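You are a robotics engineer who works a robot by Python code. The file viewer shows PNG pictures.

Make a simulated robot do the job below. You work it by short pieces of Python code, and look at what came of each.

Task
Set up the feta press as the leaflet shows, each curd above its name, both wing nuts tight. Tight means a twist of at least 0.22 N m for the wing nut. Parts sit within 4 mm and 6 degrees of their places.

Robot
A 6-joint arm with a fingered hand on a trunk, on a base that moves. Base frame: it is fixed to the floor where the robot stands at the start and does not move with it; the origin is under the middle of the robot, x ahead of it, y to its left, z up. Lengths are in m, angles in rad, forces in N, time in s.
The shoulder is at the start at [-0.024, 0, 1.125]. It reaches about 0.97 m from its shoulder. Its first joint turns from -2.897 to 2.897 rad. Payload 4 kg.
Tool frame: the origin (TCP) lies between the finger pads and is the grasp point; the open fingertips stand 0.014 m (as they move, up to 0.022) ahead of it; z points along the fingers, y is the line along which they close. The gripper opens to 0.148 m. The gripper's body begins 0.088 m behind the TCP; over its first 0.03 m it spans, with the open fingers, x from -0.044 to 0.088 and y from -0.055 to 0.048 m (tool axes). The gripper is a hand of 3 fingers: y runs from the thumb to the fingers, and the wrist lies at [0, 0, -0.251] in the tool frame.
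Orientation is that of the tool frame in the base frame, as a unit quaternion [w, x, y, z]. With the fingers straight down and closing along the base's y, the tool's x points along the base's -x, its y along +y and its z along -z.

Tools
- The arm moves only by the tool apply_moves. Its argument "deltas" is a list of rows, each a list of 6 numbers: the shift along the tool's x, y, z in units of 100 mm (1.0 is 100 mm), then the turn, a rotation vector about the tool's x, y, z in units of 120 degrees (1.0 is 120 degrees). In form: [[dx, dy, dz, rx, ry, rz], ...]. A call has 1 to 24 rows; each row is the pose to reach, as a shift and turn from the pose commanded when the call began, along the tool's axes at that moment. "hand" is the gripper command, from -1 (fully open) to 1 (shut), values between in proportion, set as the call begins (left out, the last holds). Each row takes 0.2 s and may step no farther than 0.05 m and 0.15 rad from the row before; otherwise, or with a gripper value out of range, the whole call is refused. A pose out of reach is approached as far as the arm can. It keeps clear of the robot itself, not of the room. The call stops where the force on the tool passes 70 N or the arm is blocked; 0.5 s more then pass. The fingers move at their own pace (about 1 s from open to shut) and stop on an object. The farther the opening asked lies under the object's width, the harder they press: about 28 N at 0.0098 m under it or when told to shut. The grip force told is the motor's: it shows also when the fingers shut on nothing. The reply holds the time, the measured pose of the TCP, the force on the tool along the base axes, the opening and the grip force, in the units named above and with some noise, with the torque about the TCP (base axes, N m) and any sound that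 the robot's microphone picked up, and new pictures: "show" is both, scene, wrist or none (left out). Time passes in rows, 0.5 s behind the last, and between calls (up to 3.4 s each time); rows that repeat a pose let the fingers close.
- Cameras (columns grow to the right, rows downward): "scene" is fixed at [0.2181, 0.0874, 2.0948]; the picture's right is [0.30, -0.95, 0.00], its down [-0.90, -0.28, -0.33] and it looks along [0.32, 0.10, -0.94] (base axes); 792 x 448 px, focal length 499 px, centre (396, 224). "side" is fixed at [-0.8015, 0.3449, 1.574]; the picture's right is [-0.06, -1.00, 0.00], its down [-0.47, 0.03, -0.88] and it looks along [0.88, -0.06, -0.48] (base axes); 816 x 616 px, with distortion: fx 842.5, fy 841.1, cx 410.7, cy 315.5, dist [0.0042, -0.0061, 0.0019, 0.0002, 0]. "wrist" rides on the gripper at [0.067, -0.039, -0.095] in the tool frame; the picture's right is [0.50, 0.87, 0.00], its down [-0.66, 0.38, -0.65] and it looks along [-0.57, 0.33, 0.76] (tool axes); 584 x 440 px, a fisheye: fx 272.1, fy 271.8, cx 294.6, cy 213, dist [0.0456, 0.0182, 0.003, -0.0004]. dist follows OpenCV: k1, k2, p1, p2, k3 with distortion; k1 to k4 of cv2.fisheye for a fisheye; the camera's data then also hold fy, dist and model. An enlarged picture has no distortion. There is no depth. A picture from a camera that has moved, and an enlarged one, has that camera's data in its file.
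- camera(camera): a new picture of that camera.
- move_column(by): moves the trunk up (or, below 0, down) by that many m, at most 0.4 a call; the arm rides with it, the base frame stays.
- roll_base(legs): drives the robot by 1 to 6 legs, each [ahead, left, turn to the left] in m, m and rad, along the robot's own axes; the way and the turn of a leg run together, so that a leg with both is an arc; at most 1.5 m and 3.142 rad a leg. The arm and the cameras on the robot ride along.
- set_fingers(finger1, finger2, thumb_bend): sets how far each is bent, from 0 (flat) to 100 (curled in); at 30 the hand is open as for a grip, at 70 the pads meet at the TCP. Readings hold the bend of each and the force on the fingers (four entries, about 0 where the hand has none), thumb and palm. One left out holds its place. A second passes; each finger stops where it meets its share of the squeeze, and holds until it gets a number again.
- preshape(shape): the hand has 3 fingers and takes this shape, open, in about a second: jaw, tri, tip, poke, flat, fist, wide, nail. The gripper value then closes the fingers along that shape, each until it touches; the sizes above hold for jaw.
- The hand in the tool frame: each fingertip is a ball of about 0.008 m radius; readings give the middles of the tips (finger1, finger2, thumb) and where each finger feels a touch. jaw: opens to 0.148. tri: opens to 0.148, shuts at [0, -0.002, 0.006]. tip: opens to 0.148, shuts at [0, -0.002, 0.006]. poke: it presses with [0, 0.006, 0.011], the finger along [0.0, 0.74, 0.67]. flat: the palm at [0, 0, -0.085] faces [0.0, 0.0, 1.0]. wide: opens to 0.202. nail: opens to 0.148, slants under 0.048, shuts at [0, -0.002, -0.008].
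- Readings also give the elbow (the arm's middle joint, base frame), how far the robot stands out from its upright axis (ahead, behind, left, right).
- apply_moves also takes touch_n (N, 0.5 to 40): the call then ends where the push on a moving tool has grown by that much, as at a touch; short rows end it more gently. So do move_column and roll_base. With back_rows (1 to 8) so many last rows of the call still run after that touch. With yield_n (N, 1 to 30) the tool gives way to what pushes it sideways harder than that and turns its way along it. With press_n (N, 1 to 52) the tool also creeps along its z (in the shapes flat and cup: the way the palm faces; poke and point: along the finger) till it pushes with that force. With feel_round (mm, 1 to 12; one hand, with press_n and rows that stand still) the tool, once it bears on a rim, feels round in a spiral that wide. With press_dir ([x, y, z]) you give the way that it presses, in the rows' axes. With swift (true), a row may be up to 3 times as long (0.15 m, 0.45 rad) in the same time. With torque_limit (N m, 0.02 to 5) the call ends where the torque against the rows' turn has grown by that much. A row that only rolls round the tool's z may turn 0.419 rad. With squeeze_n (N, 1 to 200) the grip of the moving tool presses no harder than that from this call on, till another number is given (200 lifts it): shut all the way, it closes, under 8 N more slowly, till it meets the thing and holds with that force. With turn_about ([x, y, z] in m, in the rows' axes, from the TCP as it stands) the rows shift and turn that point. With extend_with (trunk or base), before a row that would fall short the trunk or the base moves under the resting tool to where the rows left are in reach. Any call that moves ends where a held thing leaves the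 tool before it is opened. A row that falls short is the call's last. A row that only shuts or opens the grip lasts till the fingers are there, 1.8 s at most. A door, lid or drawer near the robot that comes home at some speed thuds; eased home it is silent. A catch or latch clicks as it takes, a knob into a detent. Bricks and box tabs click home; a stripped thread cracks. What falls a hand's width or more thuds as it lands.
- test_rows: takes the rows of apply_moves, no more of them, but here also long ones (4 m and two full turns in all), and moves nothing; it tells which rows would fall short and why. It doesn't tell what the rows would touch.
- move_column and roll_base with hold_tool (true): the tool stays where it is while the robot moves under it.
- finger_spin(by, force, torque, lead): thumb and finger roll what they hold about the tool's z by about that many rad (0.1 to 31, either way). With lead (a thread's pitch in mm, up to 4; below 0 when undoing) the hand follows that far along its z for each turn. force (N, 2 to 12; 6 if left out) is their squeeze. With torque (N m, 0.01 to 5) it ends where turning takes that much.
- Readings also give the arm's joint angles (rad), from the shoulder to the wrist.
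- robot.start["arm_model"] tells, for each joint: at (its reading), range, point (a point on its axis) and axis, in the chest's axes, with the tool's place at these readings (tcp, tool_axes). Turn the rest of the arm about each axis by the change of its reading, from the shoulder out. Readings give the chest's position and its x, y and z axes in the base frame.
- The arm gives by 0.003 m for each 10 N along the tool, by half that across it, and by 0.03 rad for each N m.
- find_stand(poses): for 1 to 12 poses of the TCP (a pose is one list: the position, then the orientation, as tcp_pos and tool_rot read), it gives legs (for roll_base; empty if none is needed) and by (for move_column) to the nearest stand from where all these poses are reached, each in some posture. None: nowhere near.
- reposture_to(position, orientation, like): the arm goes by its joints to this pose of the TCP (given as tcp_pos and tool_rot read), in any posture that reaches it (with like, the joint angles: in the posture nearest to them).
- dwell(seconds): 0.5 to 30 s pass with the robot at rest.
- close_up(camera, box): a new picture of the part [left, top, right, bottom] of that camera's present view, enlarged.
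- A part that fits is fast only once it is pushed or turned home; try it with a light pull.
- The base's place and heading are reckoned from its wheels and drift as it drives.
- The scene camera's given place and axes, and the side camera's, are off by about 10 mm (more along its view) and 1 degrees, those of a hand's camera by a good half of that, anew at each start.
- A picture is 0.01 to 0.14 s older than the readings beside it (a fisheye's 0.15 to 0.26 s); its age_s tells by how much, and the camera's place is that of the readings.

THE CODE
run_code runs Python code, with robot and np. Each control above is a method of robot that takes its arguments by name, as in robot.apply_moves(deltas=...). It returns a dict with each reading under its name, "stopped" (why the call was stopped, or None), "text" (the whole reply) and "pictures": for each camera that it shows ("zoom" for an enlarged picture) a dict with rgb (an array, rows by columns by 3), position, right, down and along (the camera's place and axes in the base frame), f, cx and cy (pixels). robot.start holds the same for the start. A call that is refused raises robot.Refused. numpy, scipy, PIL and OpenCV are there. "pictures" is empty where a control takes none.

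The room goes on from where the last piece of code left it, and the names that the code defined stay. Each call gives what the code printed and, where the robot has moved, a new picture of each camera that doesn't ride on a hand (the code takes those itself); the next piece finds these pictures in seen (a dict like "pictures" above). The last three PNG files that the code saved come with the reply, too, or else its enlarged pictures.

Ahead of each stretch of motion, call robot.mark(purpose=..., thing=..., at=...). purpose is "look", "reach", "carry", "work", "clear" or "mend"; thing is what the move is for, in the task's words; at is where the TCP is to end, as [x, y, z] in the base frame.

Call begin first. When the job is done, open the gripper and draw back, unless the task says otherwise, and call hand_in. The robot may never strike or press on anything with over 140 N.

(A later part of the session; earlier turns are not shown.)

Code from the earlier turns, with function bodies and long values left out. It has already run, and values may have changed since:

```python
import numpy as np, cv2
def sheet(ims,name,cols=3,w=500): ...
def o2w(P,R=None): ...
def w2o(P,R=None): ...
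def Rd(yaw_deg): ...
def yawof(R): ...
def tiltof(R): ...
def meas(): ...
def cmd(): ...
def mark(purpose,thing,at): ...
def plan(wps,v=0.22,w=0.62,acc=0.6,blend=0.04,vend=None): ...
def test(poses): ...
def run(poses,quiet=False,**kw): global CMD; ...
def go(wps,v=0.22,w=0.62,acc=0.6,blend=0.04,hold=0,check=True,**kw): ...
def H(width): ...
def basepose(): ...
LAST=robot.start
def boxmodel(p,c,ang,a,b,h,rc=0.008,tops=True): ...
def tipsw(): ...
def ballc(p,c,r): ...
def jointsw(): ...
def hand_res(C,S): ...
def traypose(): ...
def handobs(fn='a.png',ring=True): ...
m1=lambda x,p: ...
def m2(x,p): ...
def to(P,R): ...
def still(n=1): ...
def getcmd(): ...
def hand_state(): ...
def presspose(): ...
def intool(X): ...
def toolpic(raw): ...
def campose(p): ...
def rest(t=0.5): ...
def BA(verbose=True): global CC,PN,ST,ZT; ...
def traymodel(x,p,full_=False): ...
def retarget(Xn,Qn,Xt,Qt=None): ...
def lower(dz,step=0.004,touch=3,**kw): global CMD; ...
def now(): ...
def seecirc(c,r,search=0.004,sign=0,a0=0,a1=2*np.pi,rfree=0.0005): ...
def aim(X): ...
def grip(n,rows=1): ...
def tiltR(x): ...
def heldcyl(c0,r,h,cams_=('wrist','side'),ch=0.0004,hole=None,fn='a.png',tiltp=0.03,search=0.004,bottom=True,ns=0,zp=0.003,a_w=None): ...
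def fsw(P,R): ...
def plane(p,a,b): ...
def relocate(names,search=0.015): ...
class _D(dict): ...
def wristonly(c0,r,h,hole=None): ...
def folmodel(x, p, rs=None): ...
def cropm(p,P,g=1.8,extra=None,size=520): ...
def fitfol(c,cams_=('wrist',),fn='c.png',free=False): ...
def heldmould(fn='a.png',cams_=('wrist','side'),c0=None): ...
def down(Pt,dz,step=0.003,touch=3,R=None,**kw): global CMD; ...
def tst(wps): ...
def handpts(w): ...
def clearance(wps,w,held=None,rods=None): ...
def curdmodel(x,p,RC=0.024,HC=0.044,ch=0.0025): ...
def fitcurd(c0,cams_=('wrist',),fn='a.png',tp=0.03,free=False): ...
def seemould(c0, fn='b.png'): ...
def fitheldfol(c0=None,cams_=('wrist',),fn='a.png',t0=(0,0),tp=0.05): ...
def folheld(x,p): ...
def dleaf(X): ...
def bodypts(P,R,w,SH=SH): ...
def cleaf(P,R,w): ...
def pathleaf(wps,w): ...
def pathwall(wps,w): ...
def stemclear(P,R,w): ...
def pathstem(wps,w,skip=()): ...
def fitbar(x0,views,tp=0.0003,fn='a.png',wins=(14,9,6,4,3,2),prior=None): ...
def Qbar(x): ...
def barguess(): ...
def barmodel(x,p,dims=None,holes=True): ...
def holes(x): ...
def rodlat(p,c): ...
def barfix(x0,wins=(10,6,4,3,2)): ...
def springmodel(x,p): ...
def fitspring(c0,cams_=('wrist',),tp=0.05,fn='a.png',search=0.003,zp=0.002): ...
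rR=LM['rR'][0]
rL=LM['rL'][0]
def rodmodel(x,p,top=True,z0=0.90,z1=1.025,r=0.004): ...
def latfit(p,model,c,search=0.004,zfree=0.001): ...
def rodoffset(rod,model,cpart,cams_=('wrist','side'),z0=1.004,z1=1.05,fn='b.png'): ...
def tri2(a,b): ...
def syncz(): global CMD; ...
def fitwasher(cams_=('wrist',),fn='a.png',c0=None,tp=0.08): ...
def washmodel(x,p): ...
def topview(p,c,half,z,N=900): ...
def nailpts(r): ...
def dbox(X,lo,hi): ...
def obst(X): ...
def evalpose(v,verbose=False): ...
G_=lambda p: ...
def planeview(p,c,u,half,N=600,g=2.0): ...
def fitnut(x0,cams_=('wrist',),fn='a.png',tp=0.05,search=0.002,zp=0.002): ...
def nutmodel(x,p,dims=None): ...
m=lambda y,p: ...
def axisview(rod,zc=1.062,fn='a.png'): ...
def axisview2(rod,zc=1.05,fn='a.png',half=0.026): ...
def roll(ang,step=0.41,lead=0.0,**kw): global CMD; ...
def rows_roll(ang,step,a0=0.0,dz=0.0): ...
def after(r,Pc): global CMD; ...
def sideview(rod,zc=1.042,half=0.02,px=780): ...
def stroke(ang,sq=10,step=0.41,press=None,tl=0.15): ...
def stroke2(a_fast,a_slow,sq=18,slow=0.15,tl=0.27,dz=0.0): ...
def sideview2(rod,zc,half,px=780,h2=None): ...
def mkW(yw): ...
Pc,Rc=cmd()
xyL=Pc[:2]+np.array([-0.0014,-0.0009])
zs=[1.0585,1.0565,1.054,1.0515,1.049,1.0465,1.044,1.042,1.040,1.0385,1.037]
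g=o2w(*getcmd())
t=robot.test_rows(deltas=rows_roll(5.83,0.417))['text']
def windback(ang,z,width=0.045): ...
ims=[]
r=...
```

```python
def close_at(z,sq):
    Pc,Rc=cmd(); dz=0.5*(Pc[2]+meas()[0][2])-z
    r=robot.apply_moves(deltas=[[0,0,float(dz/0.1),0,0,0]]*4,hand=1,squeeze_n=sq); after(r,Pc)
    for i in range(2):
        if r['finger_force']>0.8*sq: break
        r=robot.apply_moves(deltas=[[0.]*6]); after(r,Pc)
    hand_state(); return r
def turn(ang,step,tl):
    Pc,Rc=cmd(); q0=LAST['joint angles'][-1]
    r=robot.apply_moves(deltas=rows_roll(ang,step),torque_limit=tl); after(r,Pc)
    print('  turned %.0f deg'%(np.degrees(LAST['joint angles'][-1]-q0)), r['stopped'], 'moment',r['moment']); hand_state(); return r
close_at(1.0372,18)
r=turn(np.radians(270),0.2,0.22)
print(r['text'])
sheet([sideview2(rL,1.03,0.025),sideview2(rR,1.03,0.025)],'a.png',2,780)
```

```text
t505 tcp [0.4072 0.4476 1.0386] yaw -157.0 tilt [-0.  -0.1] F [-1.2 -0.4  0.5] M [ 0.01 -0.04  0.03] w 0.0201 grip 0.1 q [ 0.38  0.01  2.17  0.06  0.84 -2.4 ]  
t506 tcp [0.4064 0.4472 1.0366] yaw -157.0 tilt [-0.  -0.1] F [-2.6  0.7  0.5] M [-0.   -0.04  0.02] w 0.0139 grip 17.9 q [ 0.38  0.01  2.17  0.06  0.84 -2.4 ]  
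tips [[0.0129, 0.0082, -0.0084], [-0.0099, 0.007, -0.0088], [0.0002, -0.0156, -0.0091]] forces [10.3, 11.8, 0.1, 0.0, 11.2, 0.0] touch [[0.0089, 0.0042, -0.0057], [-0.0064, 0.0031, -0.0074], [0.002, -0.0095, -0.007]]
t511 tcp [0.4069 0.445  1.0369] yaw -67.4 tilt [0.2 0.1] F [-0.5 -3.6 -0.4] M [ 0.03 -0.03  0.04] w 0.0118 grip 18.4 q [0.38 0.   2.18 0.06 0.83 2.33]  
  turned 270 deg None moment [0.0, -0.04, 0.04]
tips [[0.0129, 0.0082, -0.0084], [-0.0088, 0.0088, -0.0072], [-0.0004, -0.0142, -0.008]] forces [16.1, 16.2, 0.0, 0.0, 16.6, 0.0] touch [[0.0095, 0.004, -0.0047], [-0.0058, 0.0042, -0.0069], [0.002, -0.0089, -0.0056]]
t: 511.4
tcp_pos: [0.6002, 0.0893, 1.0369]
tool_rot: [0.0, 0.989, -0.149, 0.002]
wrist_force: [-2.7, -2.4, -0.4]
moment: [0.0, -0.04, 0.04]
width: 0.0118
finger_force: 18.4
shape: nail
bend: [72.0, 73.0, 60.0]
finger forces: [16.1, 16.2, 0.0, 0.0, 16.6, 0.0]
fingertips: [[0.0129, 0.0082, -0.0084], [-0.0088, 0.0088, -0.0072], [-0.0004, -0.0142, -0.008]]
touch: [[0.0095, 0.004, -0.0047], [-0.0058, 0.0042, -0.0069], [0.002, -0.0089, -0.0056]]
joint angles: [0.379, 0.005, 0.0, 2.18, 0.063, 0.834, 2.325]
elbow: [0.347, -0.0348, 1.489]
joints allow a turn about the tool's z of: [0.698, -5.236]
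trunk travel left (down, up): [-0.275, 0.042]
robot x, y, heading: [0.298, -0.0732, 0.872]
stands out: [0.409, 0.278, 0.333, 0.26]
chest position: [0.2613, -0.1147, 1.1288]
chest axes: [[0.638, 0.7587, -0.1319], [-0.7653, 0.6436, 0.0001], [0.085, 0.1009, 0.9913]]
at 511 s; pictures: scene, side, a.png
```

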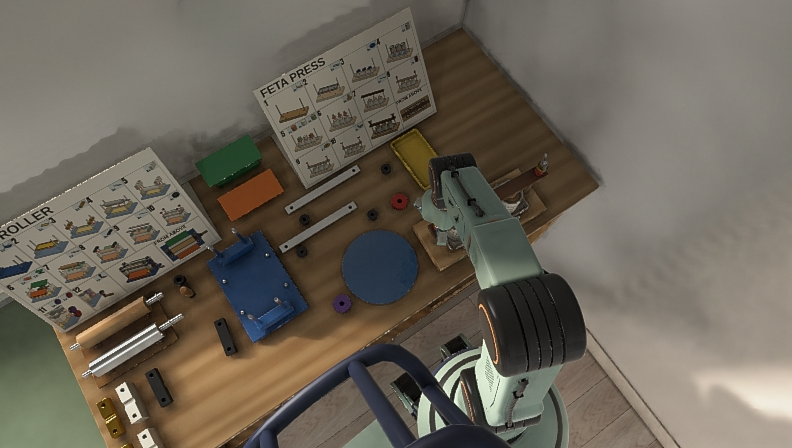

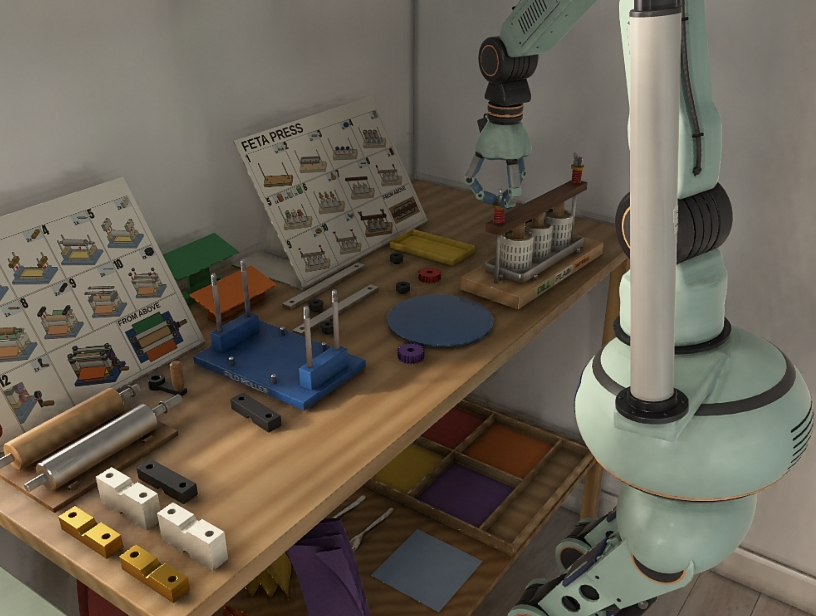

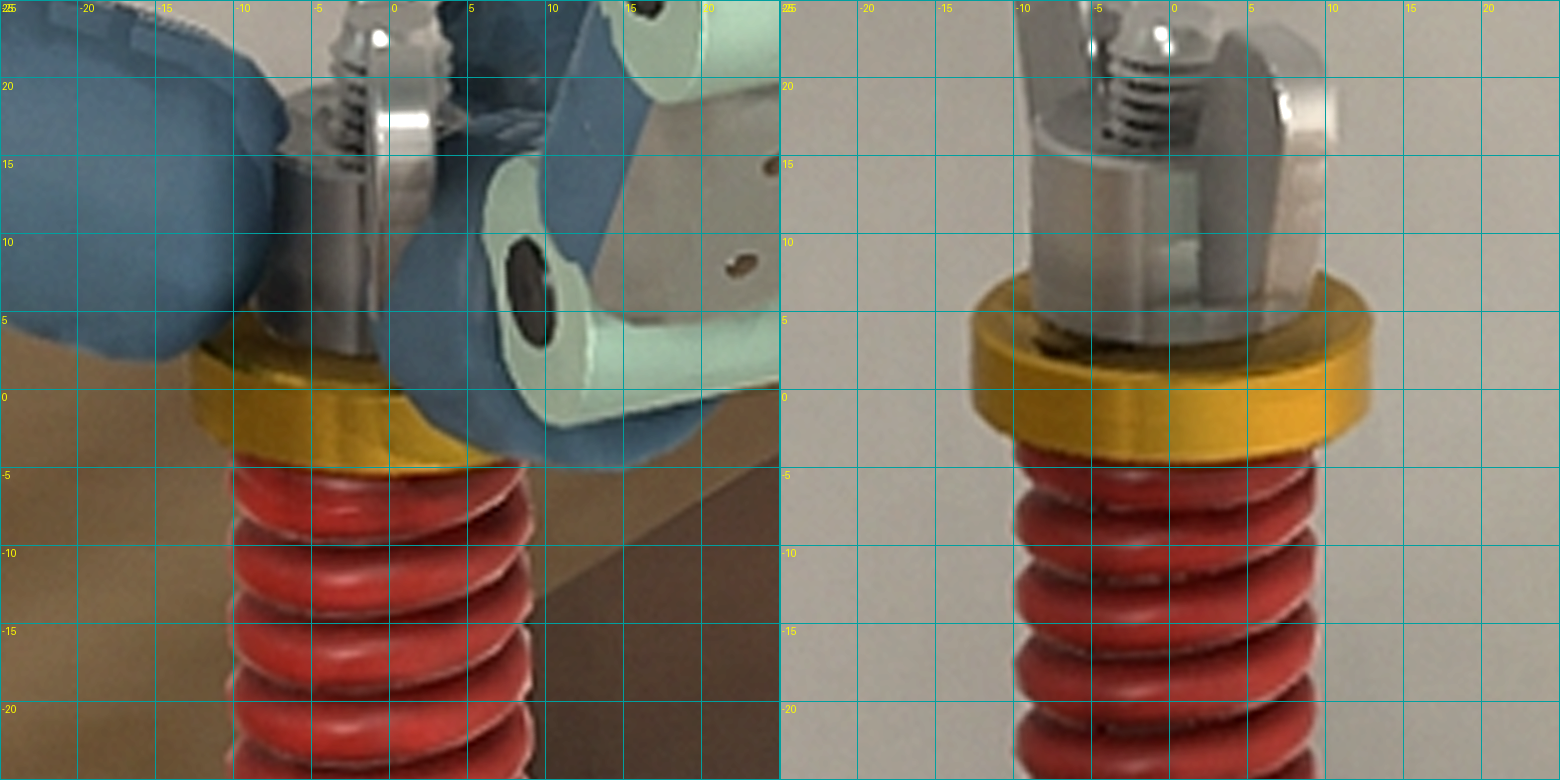

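```python
r=windback(np.radians(300),1.0362); i0=sideview2(rL,1.03,0.025,520)
close_at(1.0362,18)
r=turn(np.radians(270),0.2,0.22)
print(r['text'])
sheet([i0,sideview2(rL,1.03,0.025,520),sideview2(rR,1.03,0.025,520)],'a.png',3,520)
```

```text
t515 tcp [0.4067 0.4477 1.037 ] yaw -126.8 tilt [-0.2  0.1] F [-0.3  0.8 -0.1] M [ 0.01  0.01 -0.01] w 0.0475 grip 0.1 q [ 0.38  0.01  2.17  0.07  0.84 -2.93]  
   cmd z 1.0359583751371886
t518 tcp [0.4071 0.4478 1.0352] yaw -127.1 tilt [-0.3 -0. ] F [-0.   1.3 -1. ] M [-0.01  0.02  0.  ] w 0.0135 grip 12.3 q [ 0.38  0.01  2.17  0.07  0.83 -2.92]  
t518 tcp [0.4071 0.4478 1.0352] yaw -127.1 tilt [-0.3 -0. ] F [-0.5  1.9  0.5] M [0.   0.03 0.01] w 0.0134 grip 12.1 q [ 0.38  0.01  2.17  0.07  0.83 -2.92]  
t518 tcp [0.4071 0.4478 1.0352] yaw -127.1 tilt [-0.2 -0. ] F [-0.4  1.5 -0.3] M [0.   0.01 0.02] w 0.0134 grip 12.5 q [ 0.38  0.01  2.17  0.07  0.83 -2.92]  
tips [[0.0148, 0.0083, -0.009], [-0.0103, 0.0049, -0.0084], [0.0003, -0.015, -0.0098]] forces [11.0, 10.0, 0.0, 0.0, 10.1, 0.0] touch [[0.0104, 0.006, -0.0082], [-0.0052, 0.0044, -0.0064], [0.001, -0.0091, -0.0083]]
t524 tcp [0.4067 0.4435 1.0339] yaw -37.0 tilt [ 0.2 -0.2] F [ 0.3 -6.   0.2] M [ 0.07 -0.07  0.13] w 0.0124 grip 18.2 q [0.38 0.01 2.18 0.06 0.83 1.8 ]  
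  turned 270 deg None moment [0.01, -0.1, 0.13]
tips [[0.0144, 0.008, -0.0083], [-0.0092, 0.0064, -0.0078], [0.0006, -0.0123, -0.0096]] forces [18.0, 14.1, 0.0, 0.0, 17.6, 0.1] touch [[0.0112, 0.0051, -0.0063], [-0.0038, 0.0063, -0.0048], [0.0044, -0.0102, -0.0066]]
t: 523.6
tcp_pos: [0.5991, 0.0883, 1.0339]
tool_rot: [0.002, 0.993, 0.115, 0.0]
wrist_force: [-3.6, -4.8, 0.2]
moment: [0.01, -0.1, 0.13]
width: 0.0124
finger_force: 18.2
shape: nail
bend: [71.0, 73.0, 60.0]
finger forces: [18.0, 14.1, 0.0, 0.0, 17.6, 0.1]
fingertips: [[0.0144, 0.008, -0.0083], [-0.0092, 0.0064, -0.0078], [0.0006, -0.0123, -0.0096]]
touch: [[0.0112, 0.0051, -0.0063], [-0.0038, 0.0063, -0.0048], [0.0044, -0.0102, -0.0066]]
joint angles: [0.375, 0.007, 0.0, 2.183, 0.061, 0.831, 1.798]
elbow: [0.3488, -0.0341, 1.4923]
joints allow a turn about the tool's z of: [1.222, -4.712]
trunk travel left (down, up): [-0.275, 0.042]
robot x, y, heading: [0.298, -0.0732, 0.872]
stands out: [0.428, 0.278, 0.333, 0.26]
chest position: [0.2613, -0.1149, 1.1288]
chest axes: [[0.638, 0.7586, -0.1319], [-0.7653, 0.6437, 0.0002], [0.085, 0.1008, 0.9913]]
at 524 s; pictures: scene, side, a.png
```

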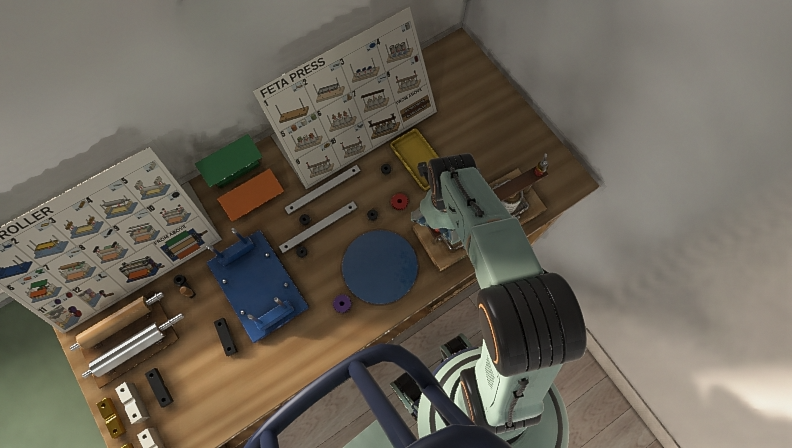

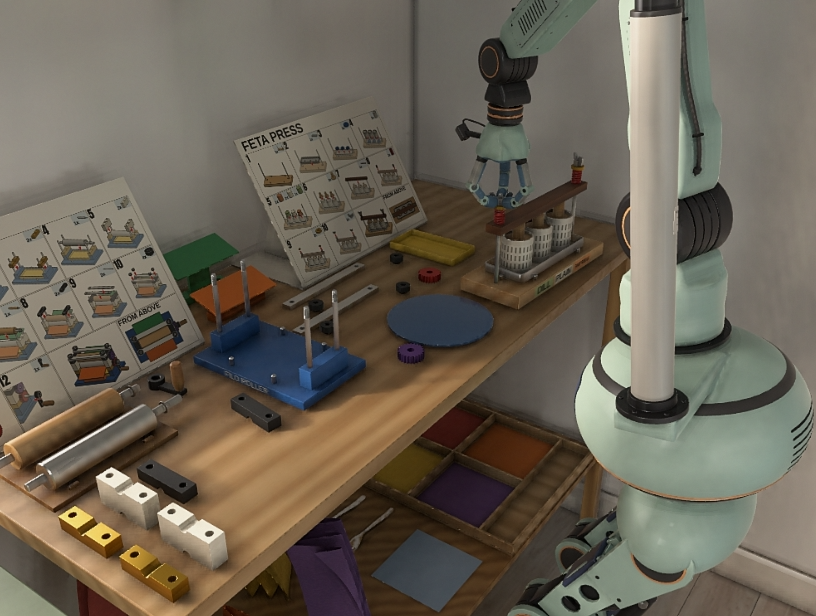

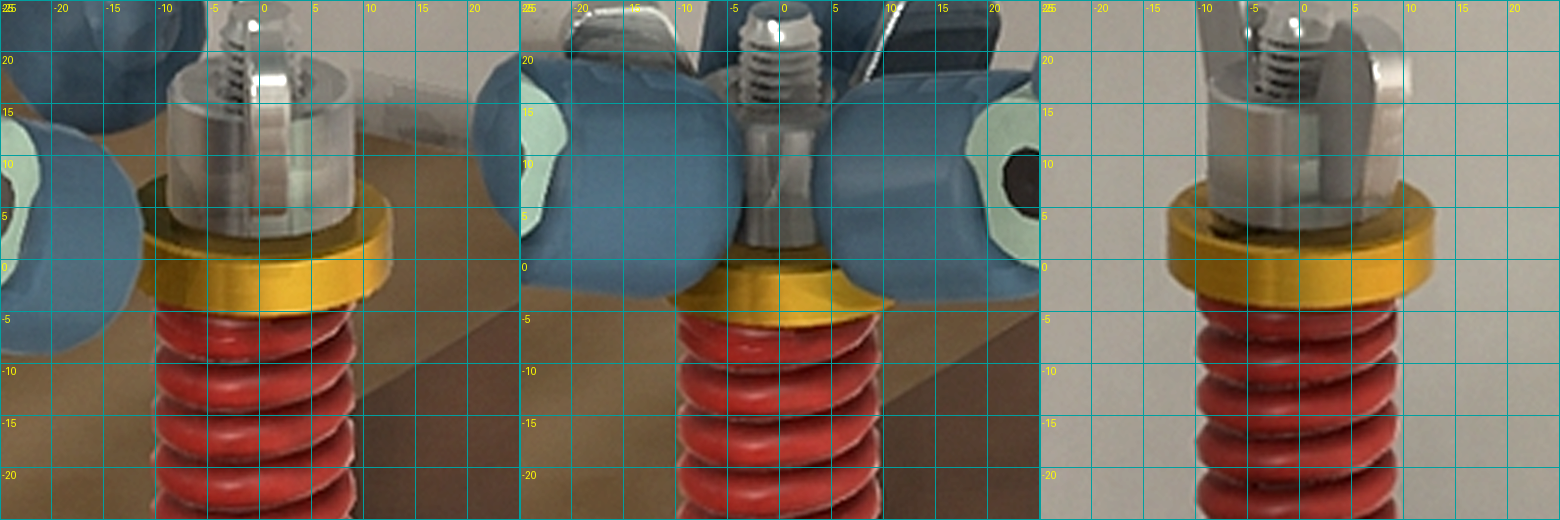

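```python
r=turn(np.radians(63),0.1,0.17)
r2=rest(0.5); print(r2['moment'], r2['mean force']); print(r['text'])
sheet([sideview2(rL,1.03,0.025),sideview2(rR,1.03,0.025)],'a.png',2,780)
```

```text
t526 tcp [0.4032 0.4458 1.0355] yaw -75.6 tilt [0.5 0. ] F [-2.9 -1.2 -0.1] M [ 0.09 -0.04  0.18] w 0.0121 grip 17.6 q [0.37 0.   2.18 0.06 0.83 2.48] STOP: stopped in row 9: the torque grew by the amount asked; the commanded pose is now the measured one 
  turned 39 deg stopped in row 9: the torque grew by the amount asked; the commanded pose is now the measured one moment [0.04, -0.09, 0.18]
tips [[0.0169, 0.0083, -0.0082], [-0.0071, 0.0066, -0.0094], [-0.0003, -0.0138, -0.0082]] forces [15.8, 14.4, 0.1, 0.1, 21.1, 0.0] touch [[0.0135, 0.0037, -0.0048], [-0.0032, 0.0032, -0.006], [0.0053, -0.0115, -0.0042]]
t526 tcp [0.4032 0.4458 1.0355] yaw -75.8 tilt [ 0.3 -0.1] F [-3.3 -0.7  0.1] M [ 0.14 -0.06  0.21] w 0.0121 grip 18.2 q [0.37 0.   2.18 0.06 0.83 2.48]  
[0.07, -0.13, 0.21] [-3.31, 1.7, 0.51]
t: 525.6
tcp_pos: [0.5979, 0.0923, 1.0355]
tool_rot: [0.002, 0.975, -0.22, 0.004]
wrist_force: [-3.0, 0.9, -0.1]
moment: [0.04, -0.09, 0.18]
width: 0.0121
finger_force: 17.6
shape: nail
bend: [70.0, 74.0, 60.0]
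finger forces: [15.8, 14.4, 0.1, 0.1, 21.1, 0.0]
fingertips: [[0.0169, 0.0083, -0.0082], [-0.0071, 0.0066, -0.0094], [-0.0003, -0.0138, -0.0082]]
touch: [[0.0135, 0.0037, -0.0048], [-0.0032, 0.0032, -0.006], [0.0053, -0.0115, -0.0042]]
joint angles: [0.367, 0.005, 0.0, 2.185, 0.056, 0.827, 2.484]
elbow: [0.3456, -0.0372, 1.4895]
joints allow a turn about the tool's z of: [0.524, -5.411]
trunk travel left (down, up): [-0.275, 0.042]
robot x, y, heading: [0.2981, -0.0733, 0.872]
stands out: [0.399, 0.278, 0.334, 0.26]
chest position: [0.2612, -0.1143, 1.1288]
chest axes: [[0.6382, 0.7585, -0.1321], [-0.7652, 0.6438, -0.0004], [0.0847, 0.1013, 0.9912]]
stopped in row 9: the torque grew by the amount asked; the commanded pose is now the measured one
at 526 s; pictures: scene, side, a.png
```

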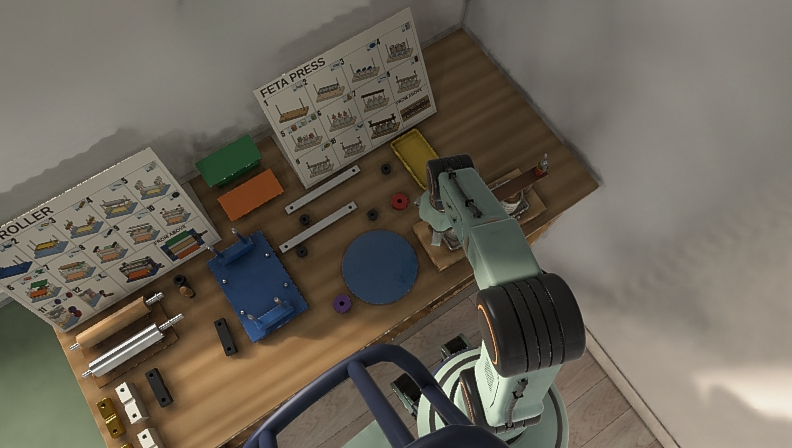

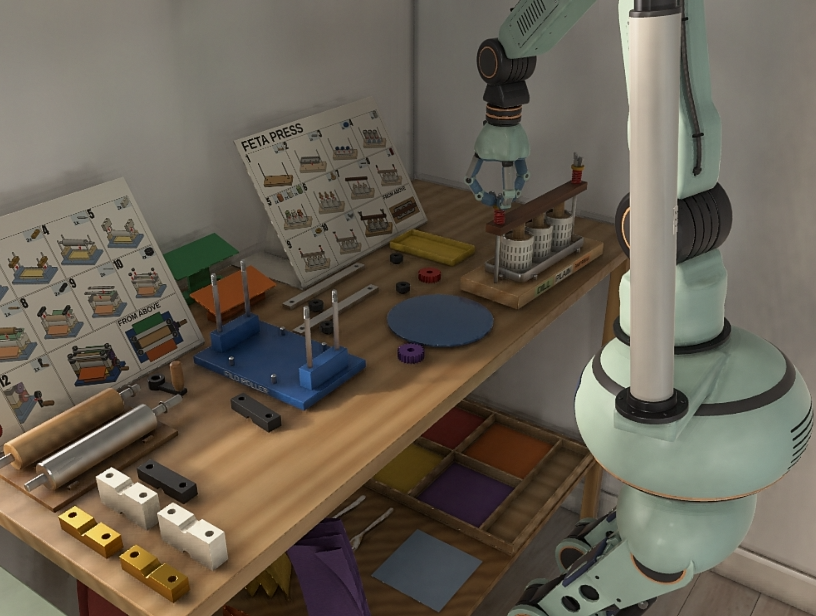

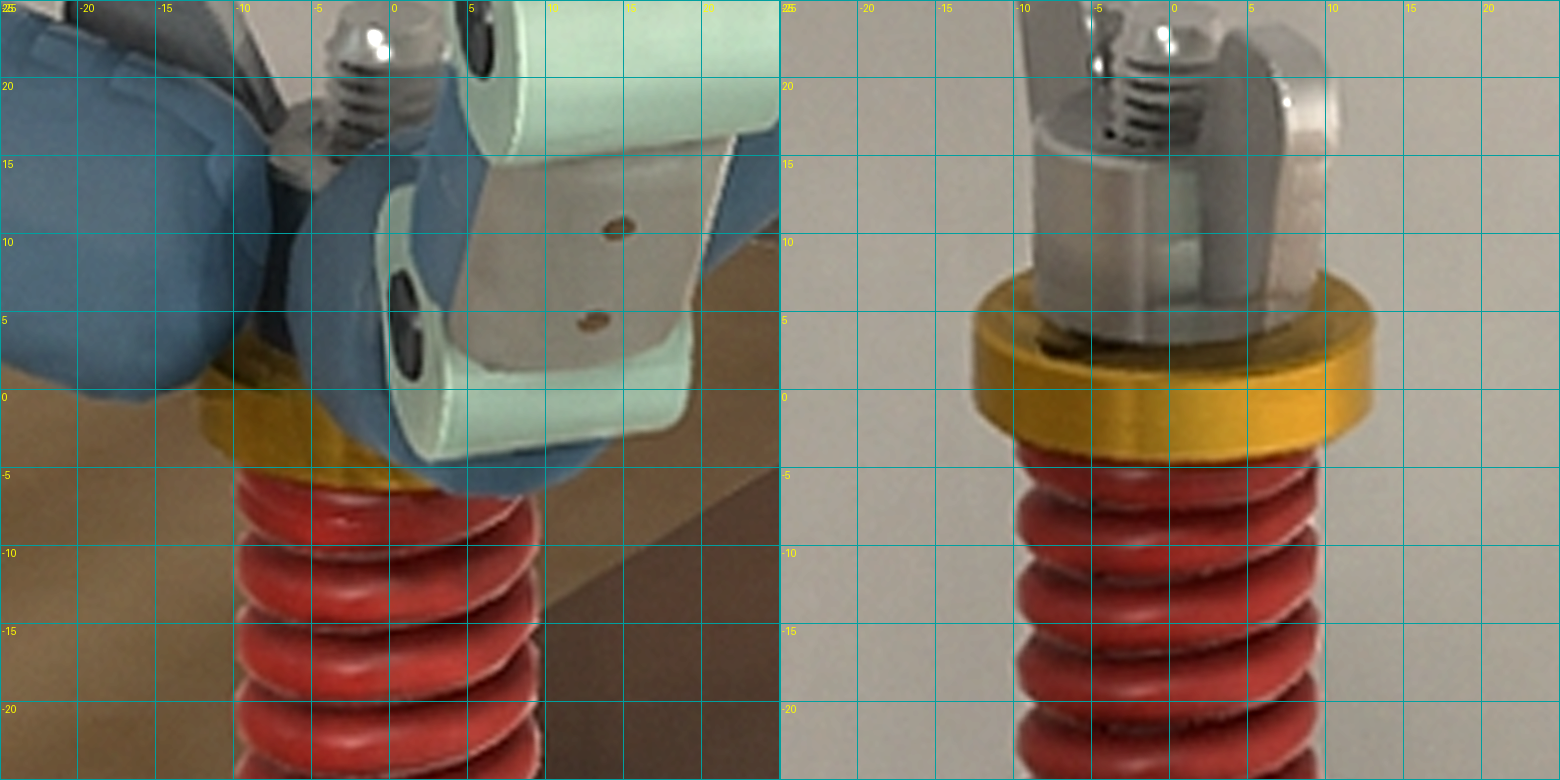

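```python
r=turn(0.45,0.05,0.13)
ms=[r['moment']]
r2=rest(0.5); ms.append(r2['moment']); print(ms, r2['mean force']); hand_state()
axisview2(rL,1.046)
```

```text
t527 tcp [0.4027 0.4457 1.0355] yaw -78.5 tilt [0.6 0.1] F [-2.8  0.8  1.1] M [ 0.14 -0.07  0.34] w 0.0122 grip 18.0 q [0.36 0.   2.19 0.05 0.82 2.54] STOP: stopped in row 3: the torque grew by the amount asked; the commanded pose is now the measured one 
  turned 3 deg stopped in row 3: the torque grew by the amount asked; the commanded pose is now the measured one moment [0.06, -0.14, 0.34]
tips [[0.0167, 0.0092, -0.0073], [-0.0071, 0.0052, -0.01], [-0.0003, -0.0138, -0.0082]] forces [16.8, 11.9, 0.1, 0.1, 25.9, 0.1] touch [[0.0132, 0.004, -0.0037], [-0.0021, 0.003, -0.0059], [0.0051, -0.0126, -0.0053]]
t528 tcp [0.4027 0.4457 1.0355] yaw -78.5 tilt [0.6 0.1] F [-1.8  1.   0.8] M [ 0.09 -0.05  0.3 ] w 0.0121 grip 18.0 q [0.36 0.   2.19 0.05 0.82 2.54]  
[[0.06, -0.14, 0.34], [0.04, -0.1, 0.3]] [-1.11, 2.45, -0.15]
tips [[0.0167, 0.0092, -0.0073], [-0.0071, 0.0052, -0.01], [-0.0003, -0.0138, -0.0082]] forces [17.2, 11.9, 0.0, 0.0, 26.2, 0.0] touch [[0.0122, 0.0042, -0.004], [-0.0022, 0.0033, -0.0055], [0.0043, -0.012, -0.0052]]
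at 528 s; pictures: scene, side, a.png
```

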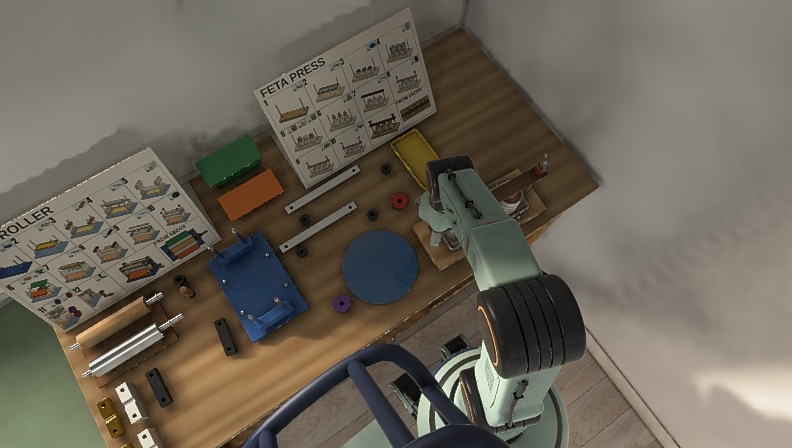

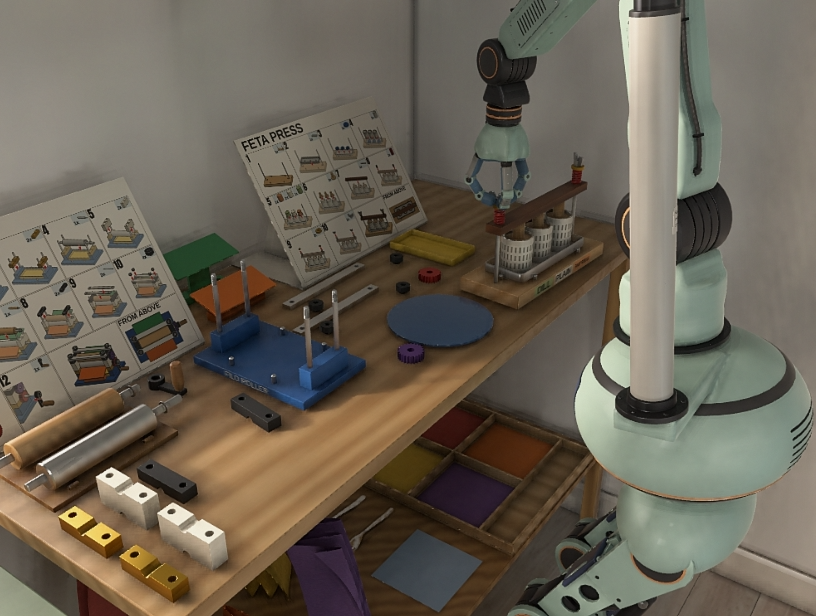

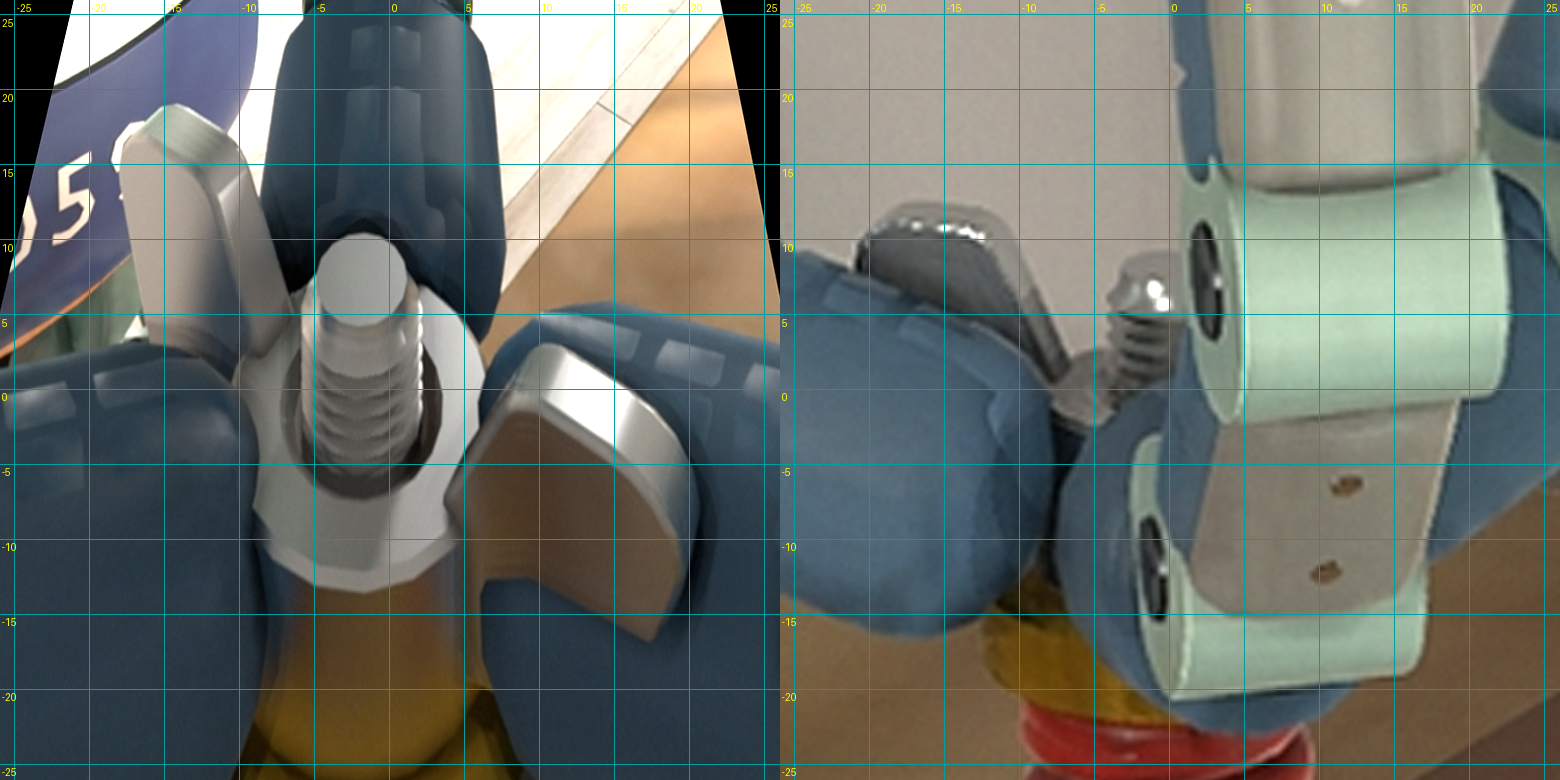

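```python
def wing_now(rod,ang0):
    x,bot=fitnut(np.r_[rod[:2],1.0465,0,0,np.radians(ang0)],fn='b.png',tp=0.005); return np.degrees(x[5])
a0=wing_now(rL,-78.5-12)
r=turn(0.18,0.02,0.07)
ms=[r['moment']]
r2=rest(0.5); ms.append(r2['moment']); print(ms, r2['mean force']); hand_state()
a1=wing_now(rL,a0-2); print(a0,a1)
axisview2(rL,1.046)
```

```text
nut top [0.4089 0.4472 1.0478] tilt [-0.0541  0.0013] wings -90.73330179677119 bottom [0.4089 0.4472 1.0358] inl 0.44 in tool [  3.8561  -0.347  -12.3451]
t529 tcp [0.4022 0.4454 1.035 ] yaw -79.8 tilt [0.7 0.1] F [ 0.4 -0.7  0.6] M [ 0.1  -0.06  0.33] w 0.012 grip 18.2 q [0.36 0.   2.19 0.05 0.82 2.57] STOP: stopped in row 3: the torque grew by the amount asked; the commanded pose is now the measured one 
  turned 2 deg stopped in row 3: the torque grew by the amount asked; the commanded pose is now the measured one moment [0.04, -0.11, 0.33]
tips [[0.0167, 0.0092, -0.0073], [-0.0071, 0.0052, -0.01], [-0.0003, -0.0138, -0.0082]] forces [18.9, 11.1, 0.0, 0.1, 26.8, 0.0] touch [[0.0139, 0.0039, -0.0043], [-0.0015, 0.0024, -0.0069], [0.0046, -0.0125, -0.0057]]
t529 tcp [0.4022 0.4454 1.035 ] yaw -79.9 tilt [0.7 0.1] F [ 0.4 -0.3 -0.9] M [ 0.1  -0.12  0.32] w 0.012 grip 18.1 q [0.36 0.   2.19 0.05 0.82 2.57]  
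[[0.04, -0.11, 0.33], [0.0, -0.15, 0.32]] [-0.3, 0.09, -0.13]
tips [[0.0167, 0.0092, -0.0073], [-0.0071, 0.0052, -0.01], [-0.0003, -0.0138, -0.0082]] forces [19.0, 10.4, 0.0, 0.0, 27.0, 0.0] touch [[0.0149, 0.0041, -0.0046], [-0.0018, 0.0009, -0.0066], [0.0051, -0.0126, -0.0058]]
nut top [0.4102 0.4471 1.0467] tilt [ 0.0269 -0.0017] wings -94.0654079443426 bottom [0.4102 0.4471 1.0347] inl 0.52 in tool [  6.0738  -0.1109 -10.9961]
-90.73330179677119 -94.0654079443426
at 529 s; pictures: scene, side, b.png, a.png
```

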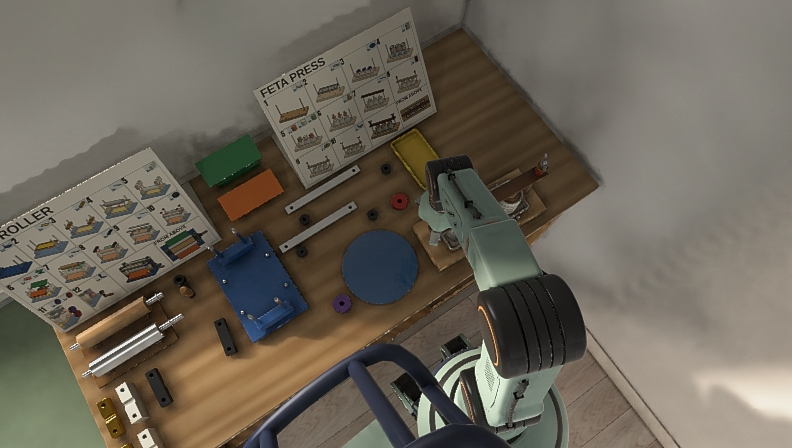

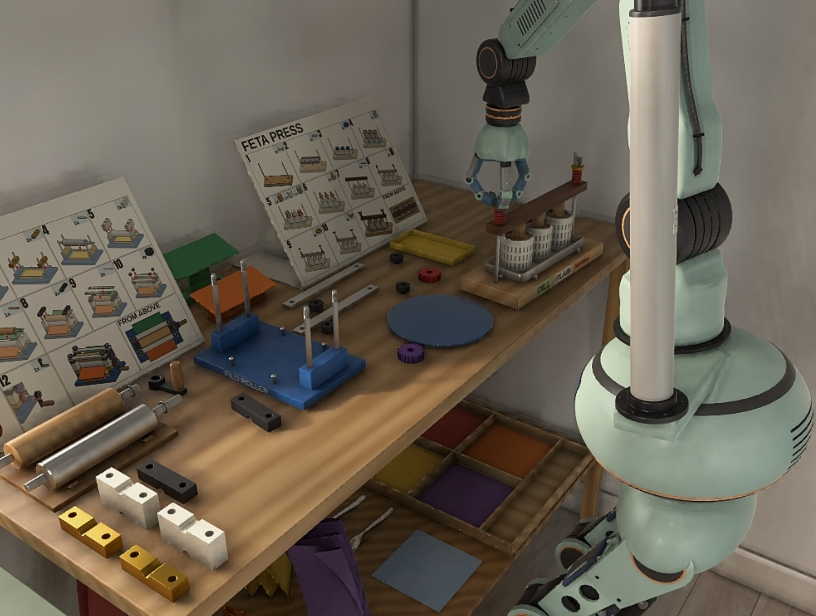

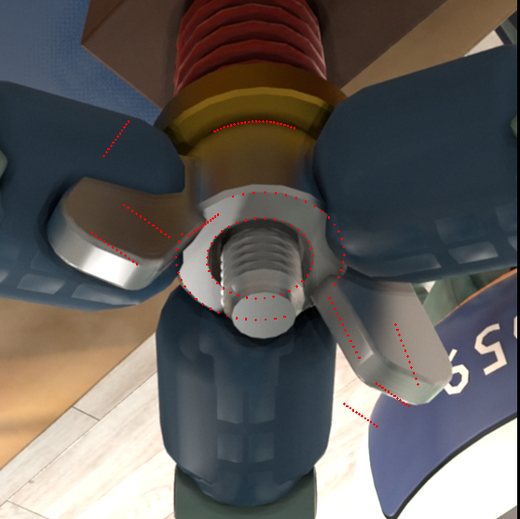

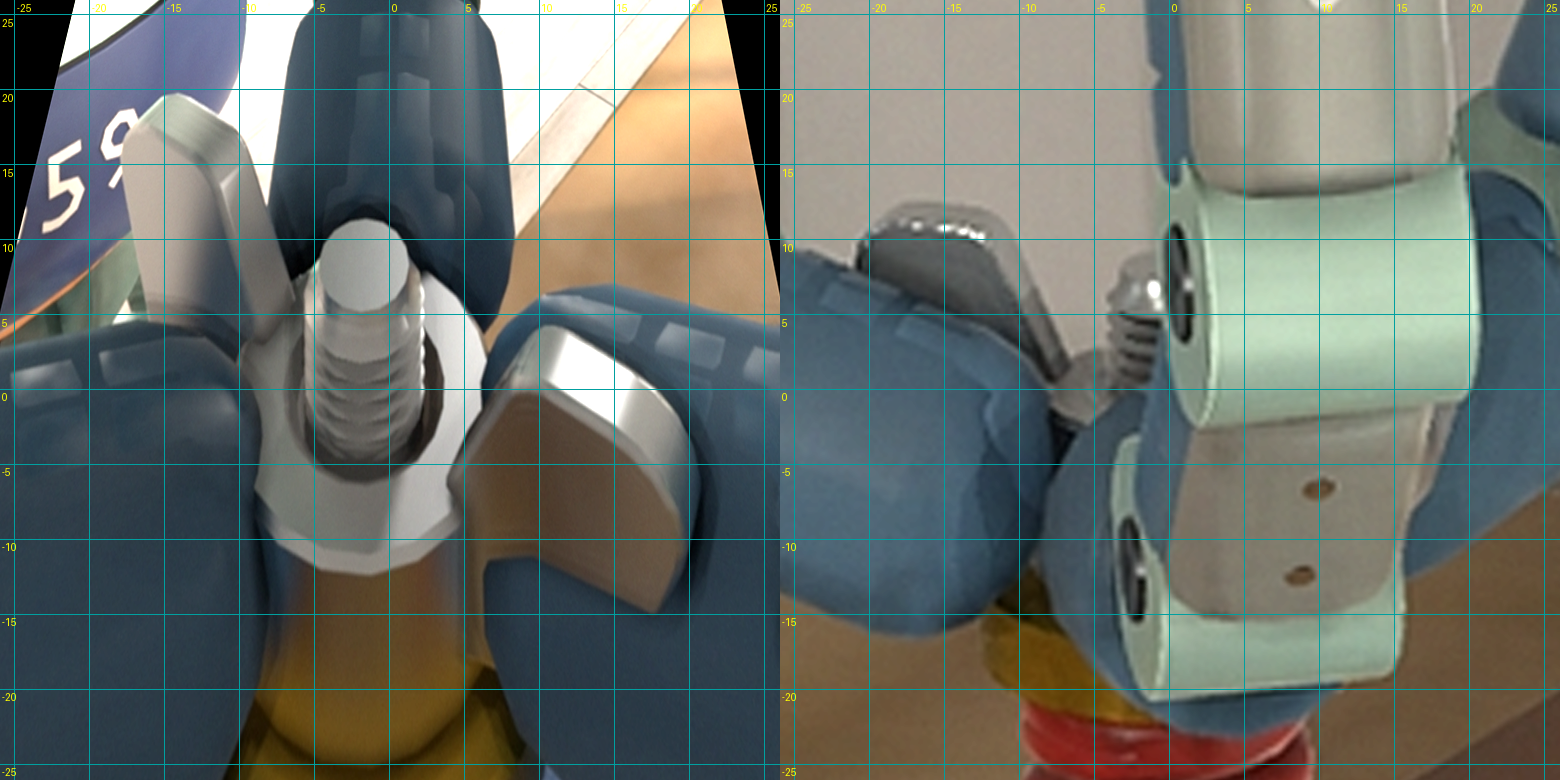

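```python
g=o2w(*getcmd()); CMD=w2o(g[0],g[1]); print(g[0],yawof(g[1]),tiltof(g[1]))
mark('clear','wing nut',np.r_[xyL,1.09])
Pc,Rc=cmd(); yL=yawof(Rc)
r=run([(Pc+[0.002,0.001,0],Rd(yL+6))]*2,hand=H(0.046)); hand_state()
i0=sideview2(rL,1.04,0.025)
xyR=np.array([0.6842,0.4247])
W=[(np.r_[xyL,1.062],Rd(yL+8)),(np.r_[xyL,1.09],Rd(yL+25)),(np.r_[(xyL+xyR)/2,1.095],Rd(28)),(np.r_[xyR,1.09],Rd(122)),(np.r_[xyR,1.065],Rd(138.5)),(np.r_[xyR,1.0368],Rd(138.5))]
print(clearance(W,0.046)); pl=plan(W,w=0.72,blend=0.02); print(len(pl),test(pl))
sheet([i0,sideview2(rR,1.04,0.025)],'a.png',2,780)
```

```text
[0.4035 0.445  1.0345] -80.38683608399572 [ 0.5029 -0.0928]
t530 tcp [0.4055 0.4463 1.0364] yaw -74.2 tilt [0.1 0.1] F [-0.9  0.9 -0.3] M [0.04 0.01 0.  ] w 0.0489 grip 0.0 q [0.37 0.01 2.18 0.06 0.83 2.45]  
tips [[0.0289, 0.0157, -0.0056], [-0.0238, 0.0149, -0.0089], [0.0001, -0.0346, -0.0064]] forces [0.0, 0.1, 0.1, 0.0, 0.0, 0.0] touch None
[14, 16, 21, 24, 16, 15]
28 would fall short: row 12, 13, 14 (row 12: joint 6 at its end (1 is at the shoulder); short by 0.006 m and 1.868 rad; another posture of the arm reaches the last pose; with extend_with the robot looks for a place from which the rows are in reach)
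at 530 s; pictures: scene, side, a.png
```

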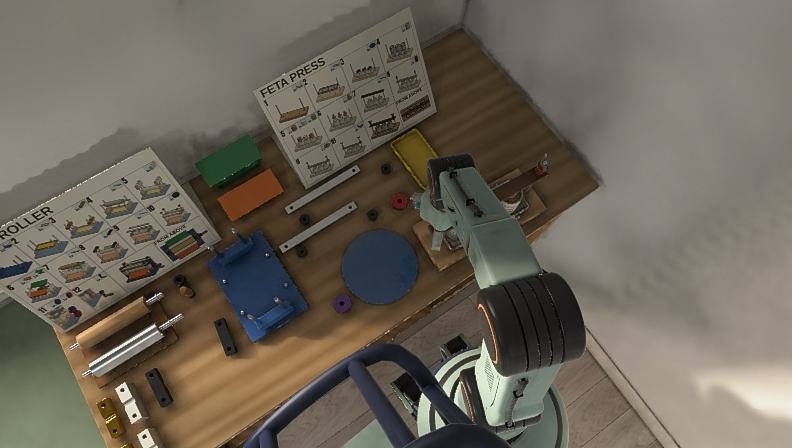

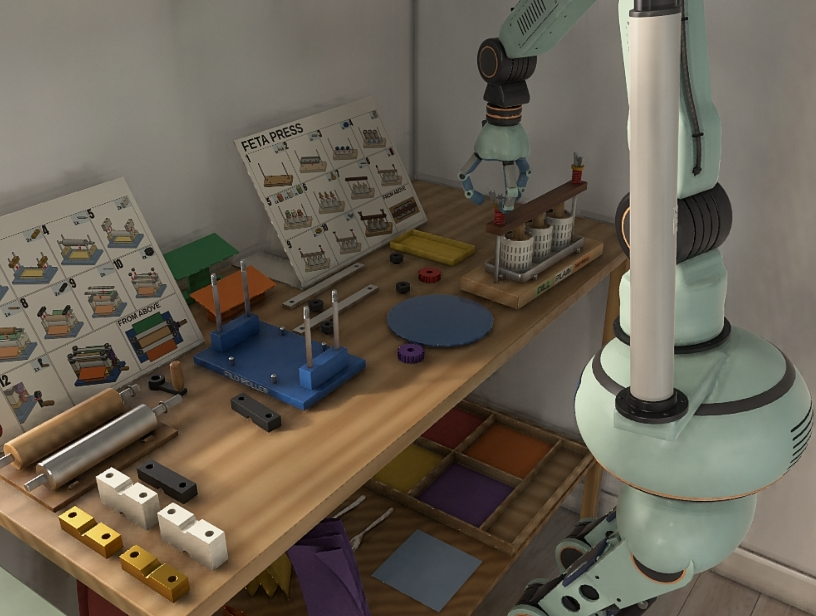

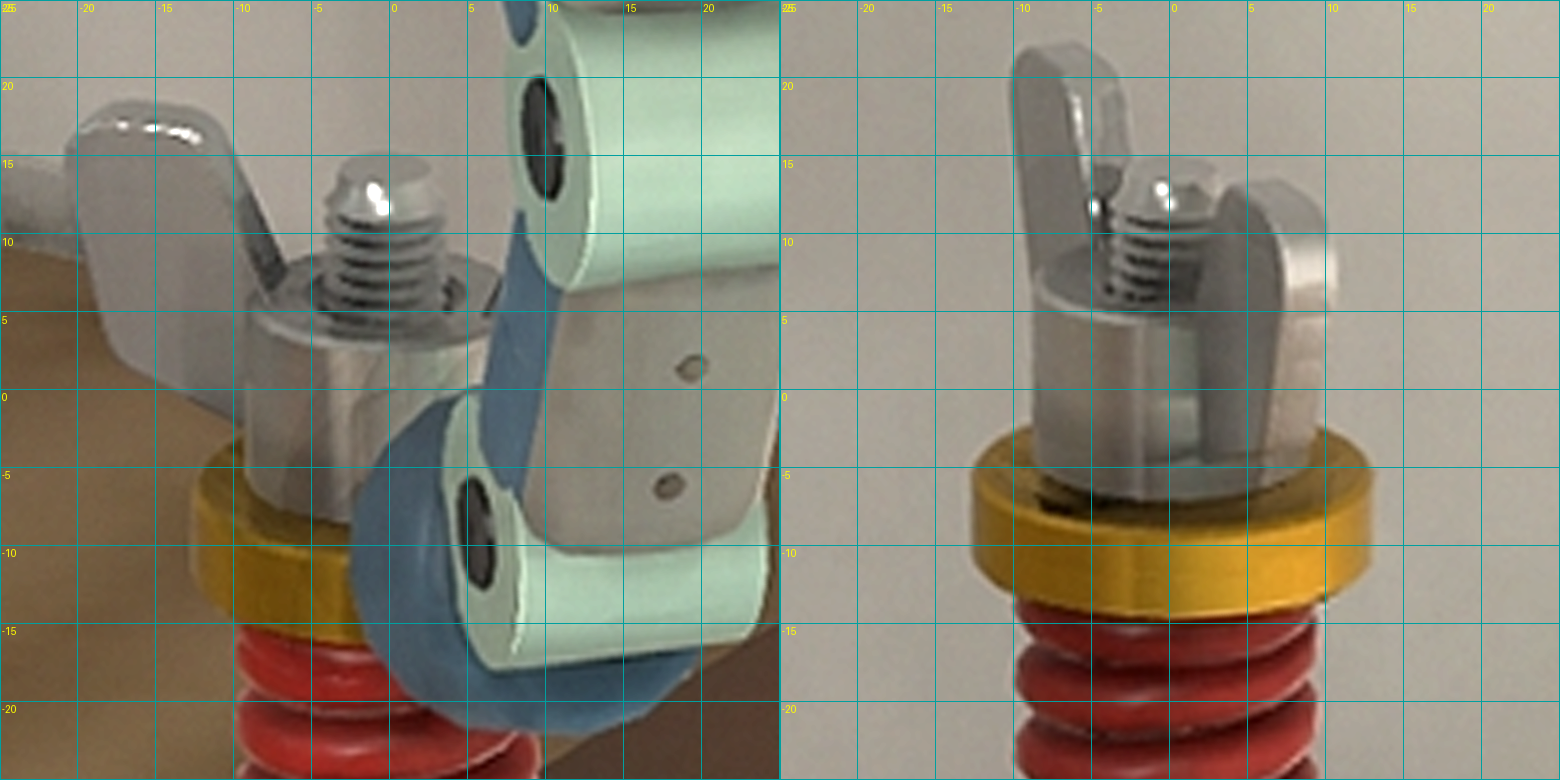

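```python
W1=[(np.r_[xyL,1.062],Rd(yL+8)),(np.r_[xyL,1.09],Rd(yL+25)),(np.r_[(xyL+xyR)/2,1.095],Rd(25)),(np.r_[xyR,1.09],Rd(102))]
print(clearance(W1,0.046), len(plan(W1,w=0.72,blend=0.02)))
mark('reach','wing nut',np.r_[xyR,1.0368])
go(W1,w=0.72,blend=0.02)
W2=[(np.r_[xyR,1.068],Rd(138.5)),(np.r_[xyR,1.0368],Rd(138.5))]
go(W2,v=0.1,w=0.72,blend=0.01,hand=H(0.044))
hand_state(); rest()
axisview2(rR,1.046)
```

```text
[14, 16, 21, 20] 23
t535 tcp [0.6831 0.4236 1.0903] yaw 101.9 tilt [-0.3  0. ] F [0.3 0.3 0.8] M [-0.01  0.02  0.  ] w 0.0478 grip 0.0 q [ 0.95  0.35  1.57  0.12  1.15 -1.21]  
t537 tcp [0.6838 0.4241 1.0367] yaw 138.6 tilt [-0.2 -0.2] F [ 0.8 -0.1  0.1] M [0.01 0.01 0.  ] w 0.0462 grip 0.0 q [ 0.93  0.4   1.65  0.12  1.02 -1.84]  
tips [[0.0251, 0.0149, -0.0074], [-0.0256, 0.015, -0.0075], [0.0001, -0.0296, -0.0087]] forces [0.0, 0.1, 0.0, 0.0, 0.1, 0.0] touch None
t538 tcp [0.684  0.4241 1.0369] yaw 138.6 tilt [-0.2 -0.2] F [ 0.2  0.3 -0.5] M [ 0.01 -0.   -0.02] w 0.0462 grip 0.1 q [ 0.93  0.4   1.65  0.12  1.02 -1.84]
at 537 s; pictures: scene, side, a.png
```

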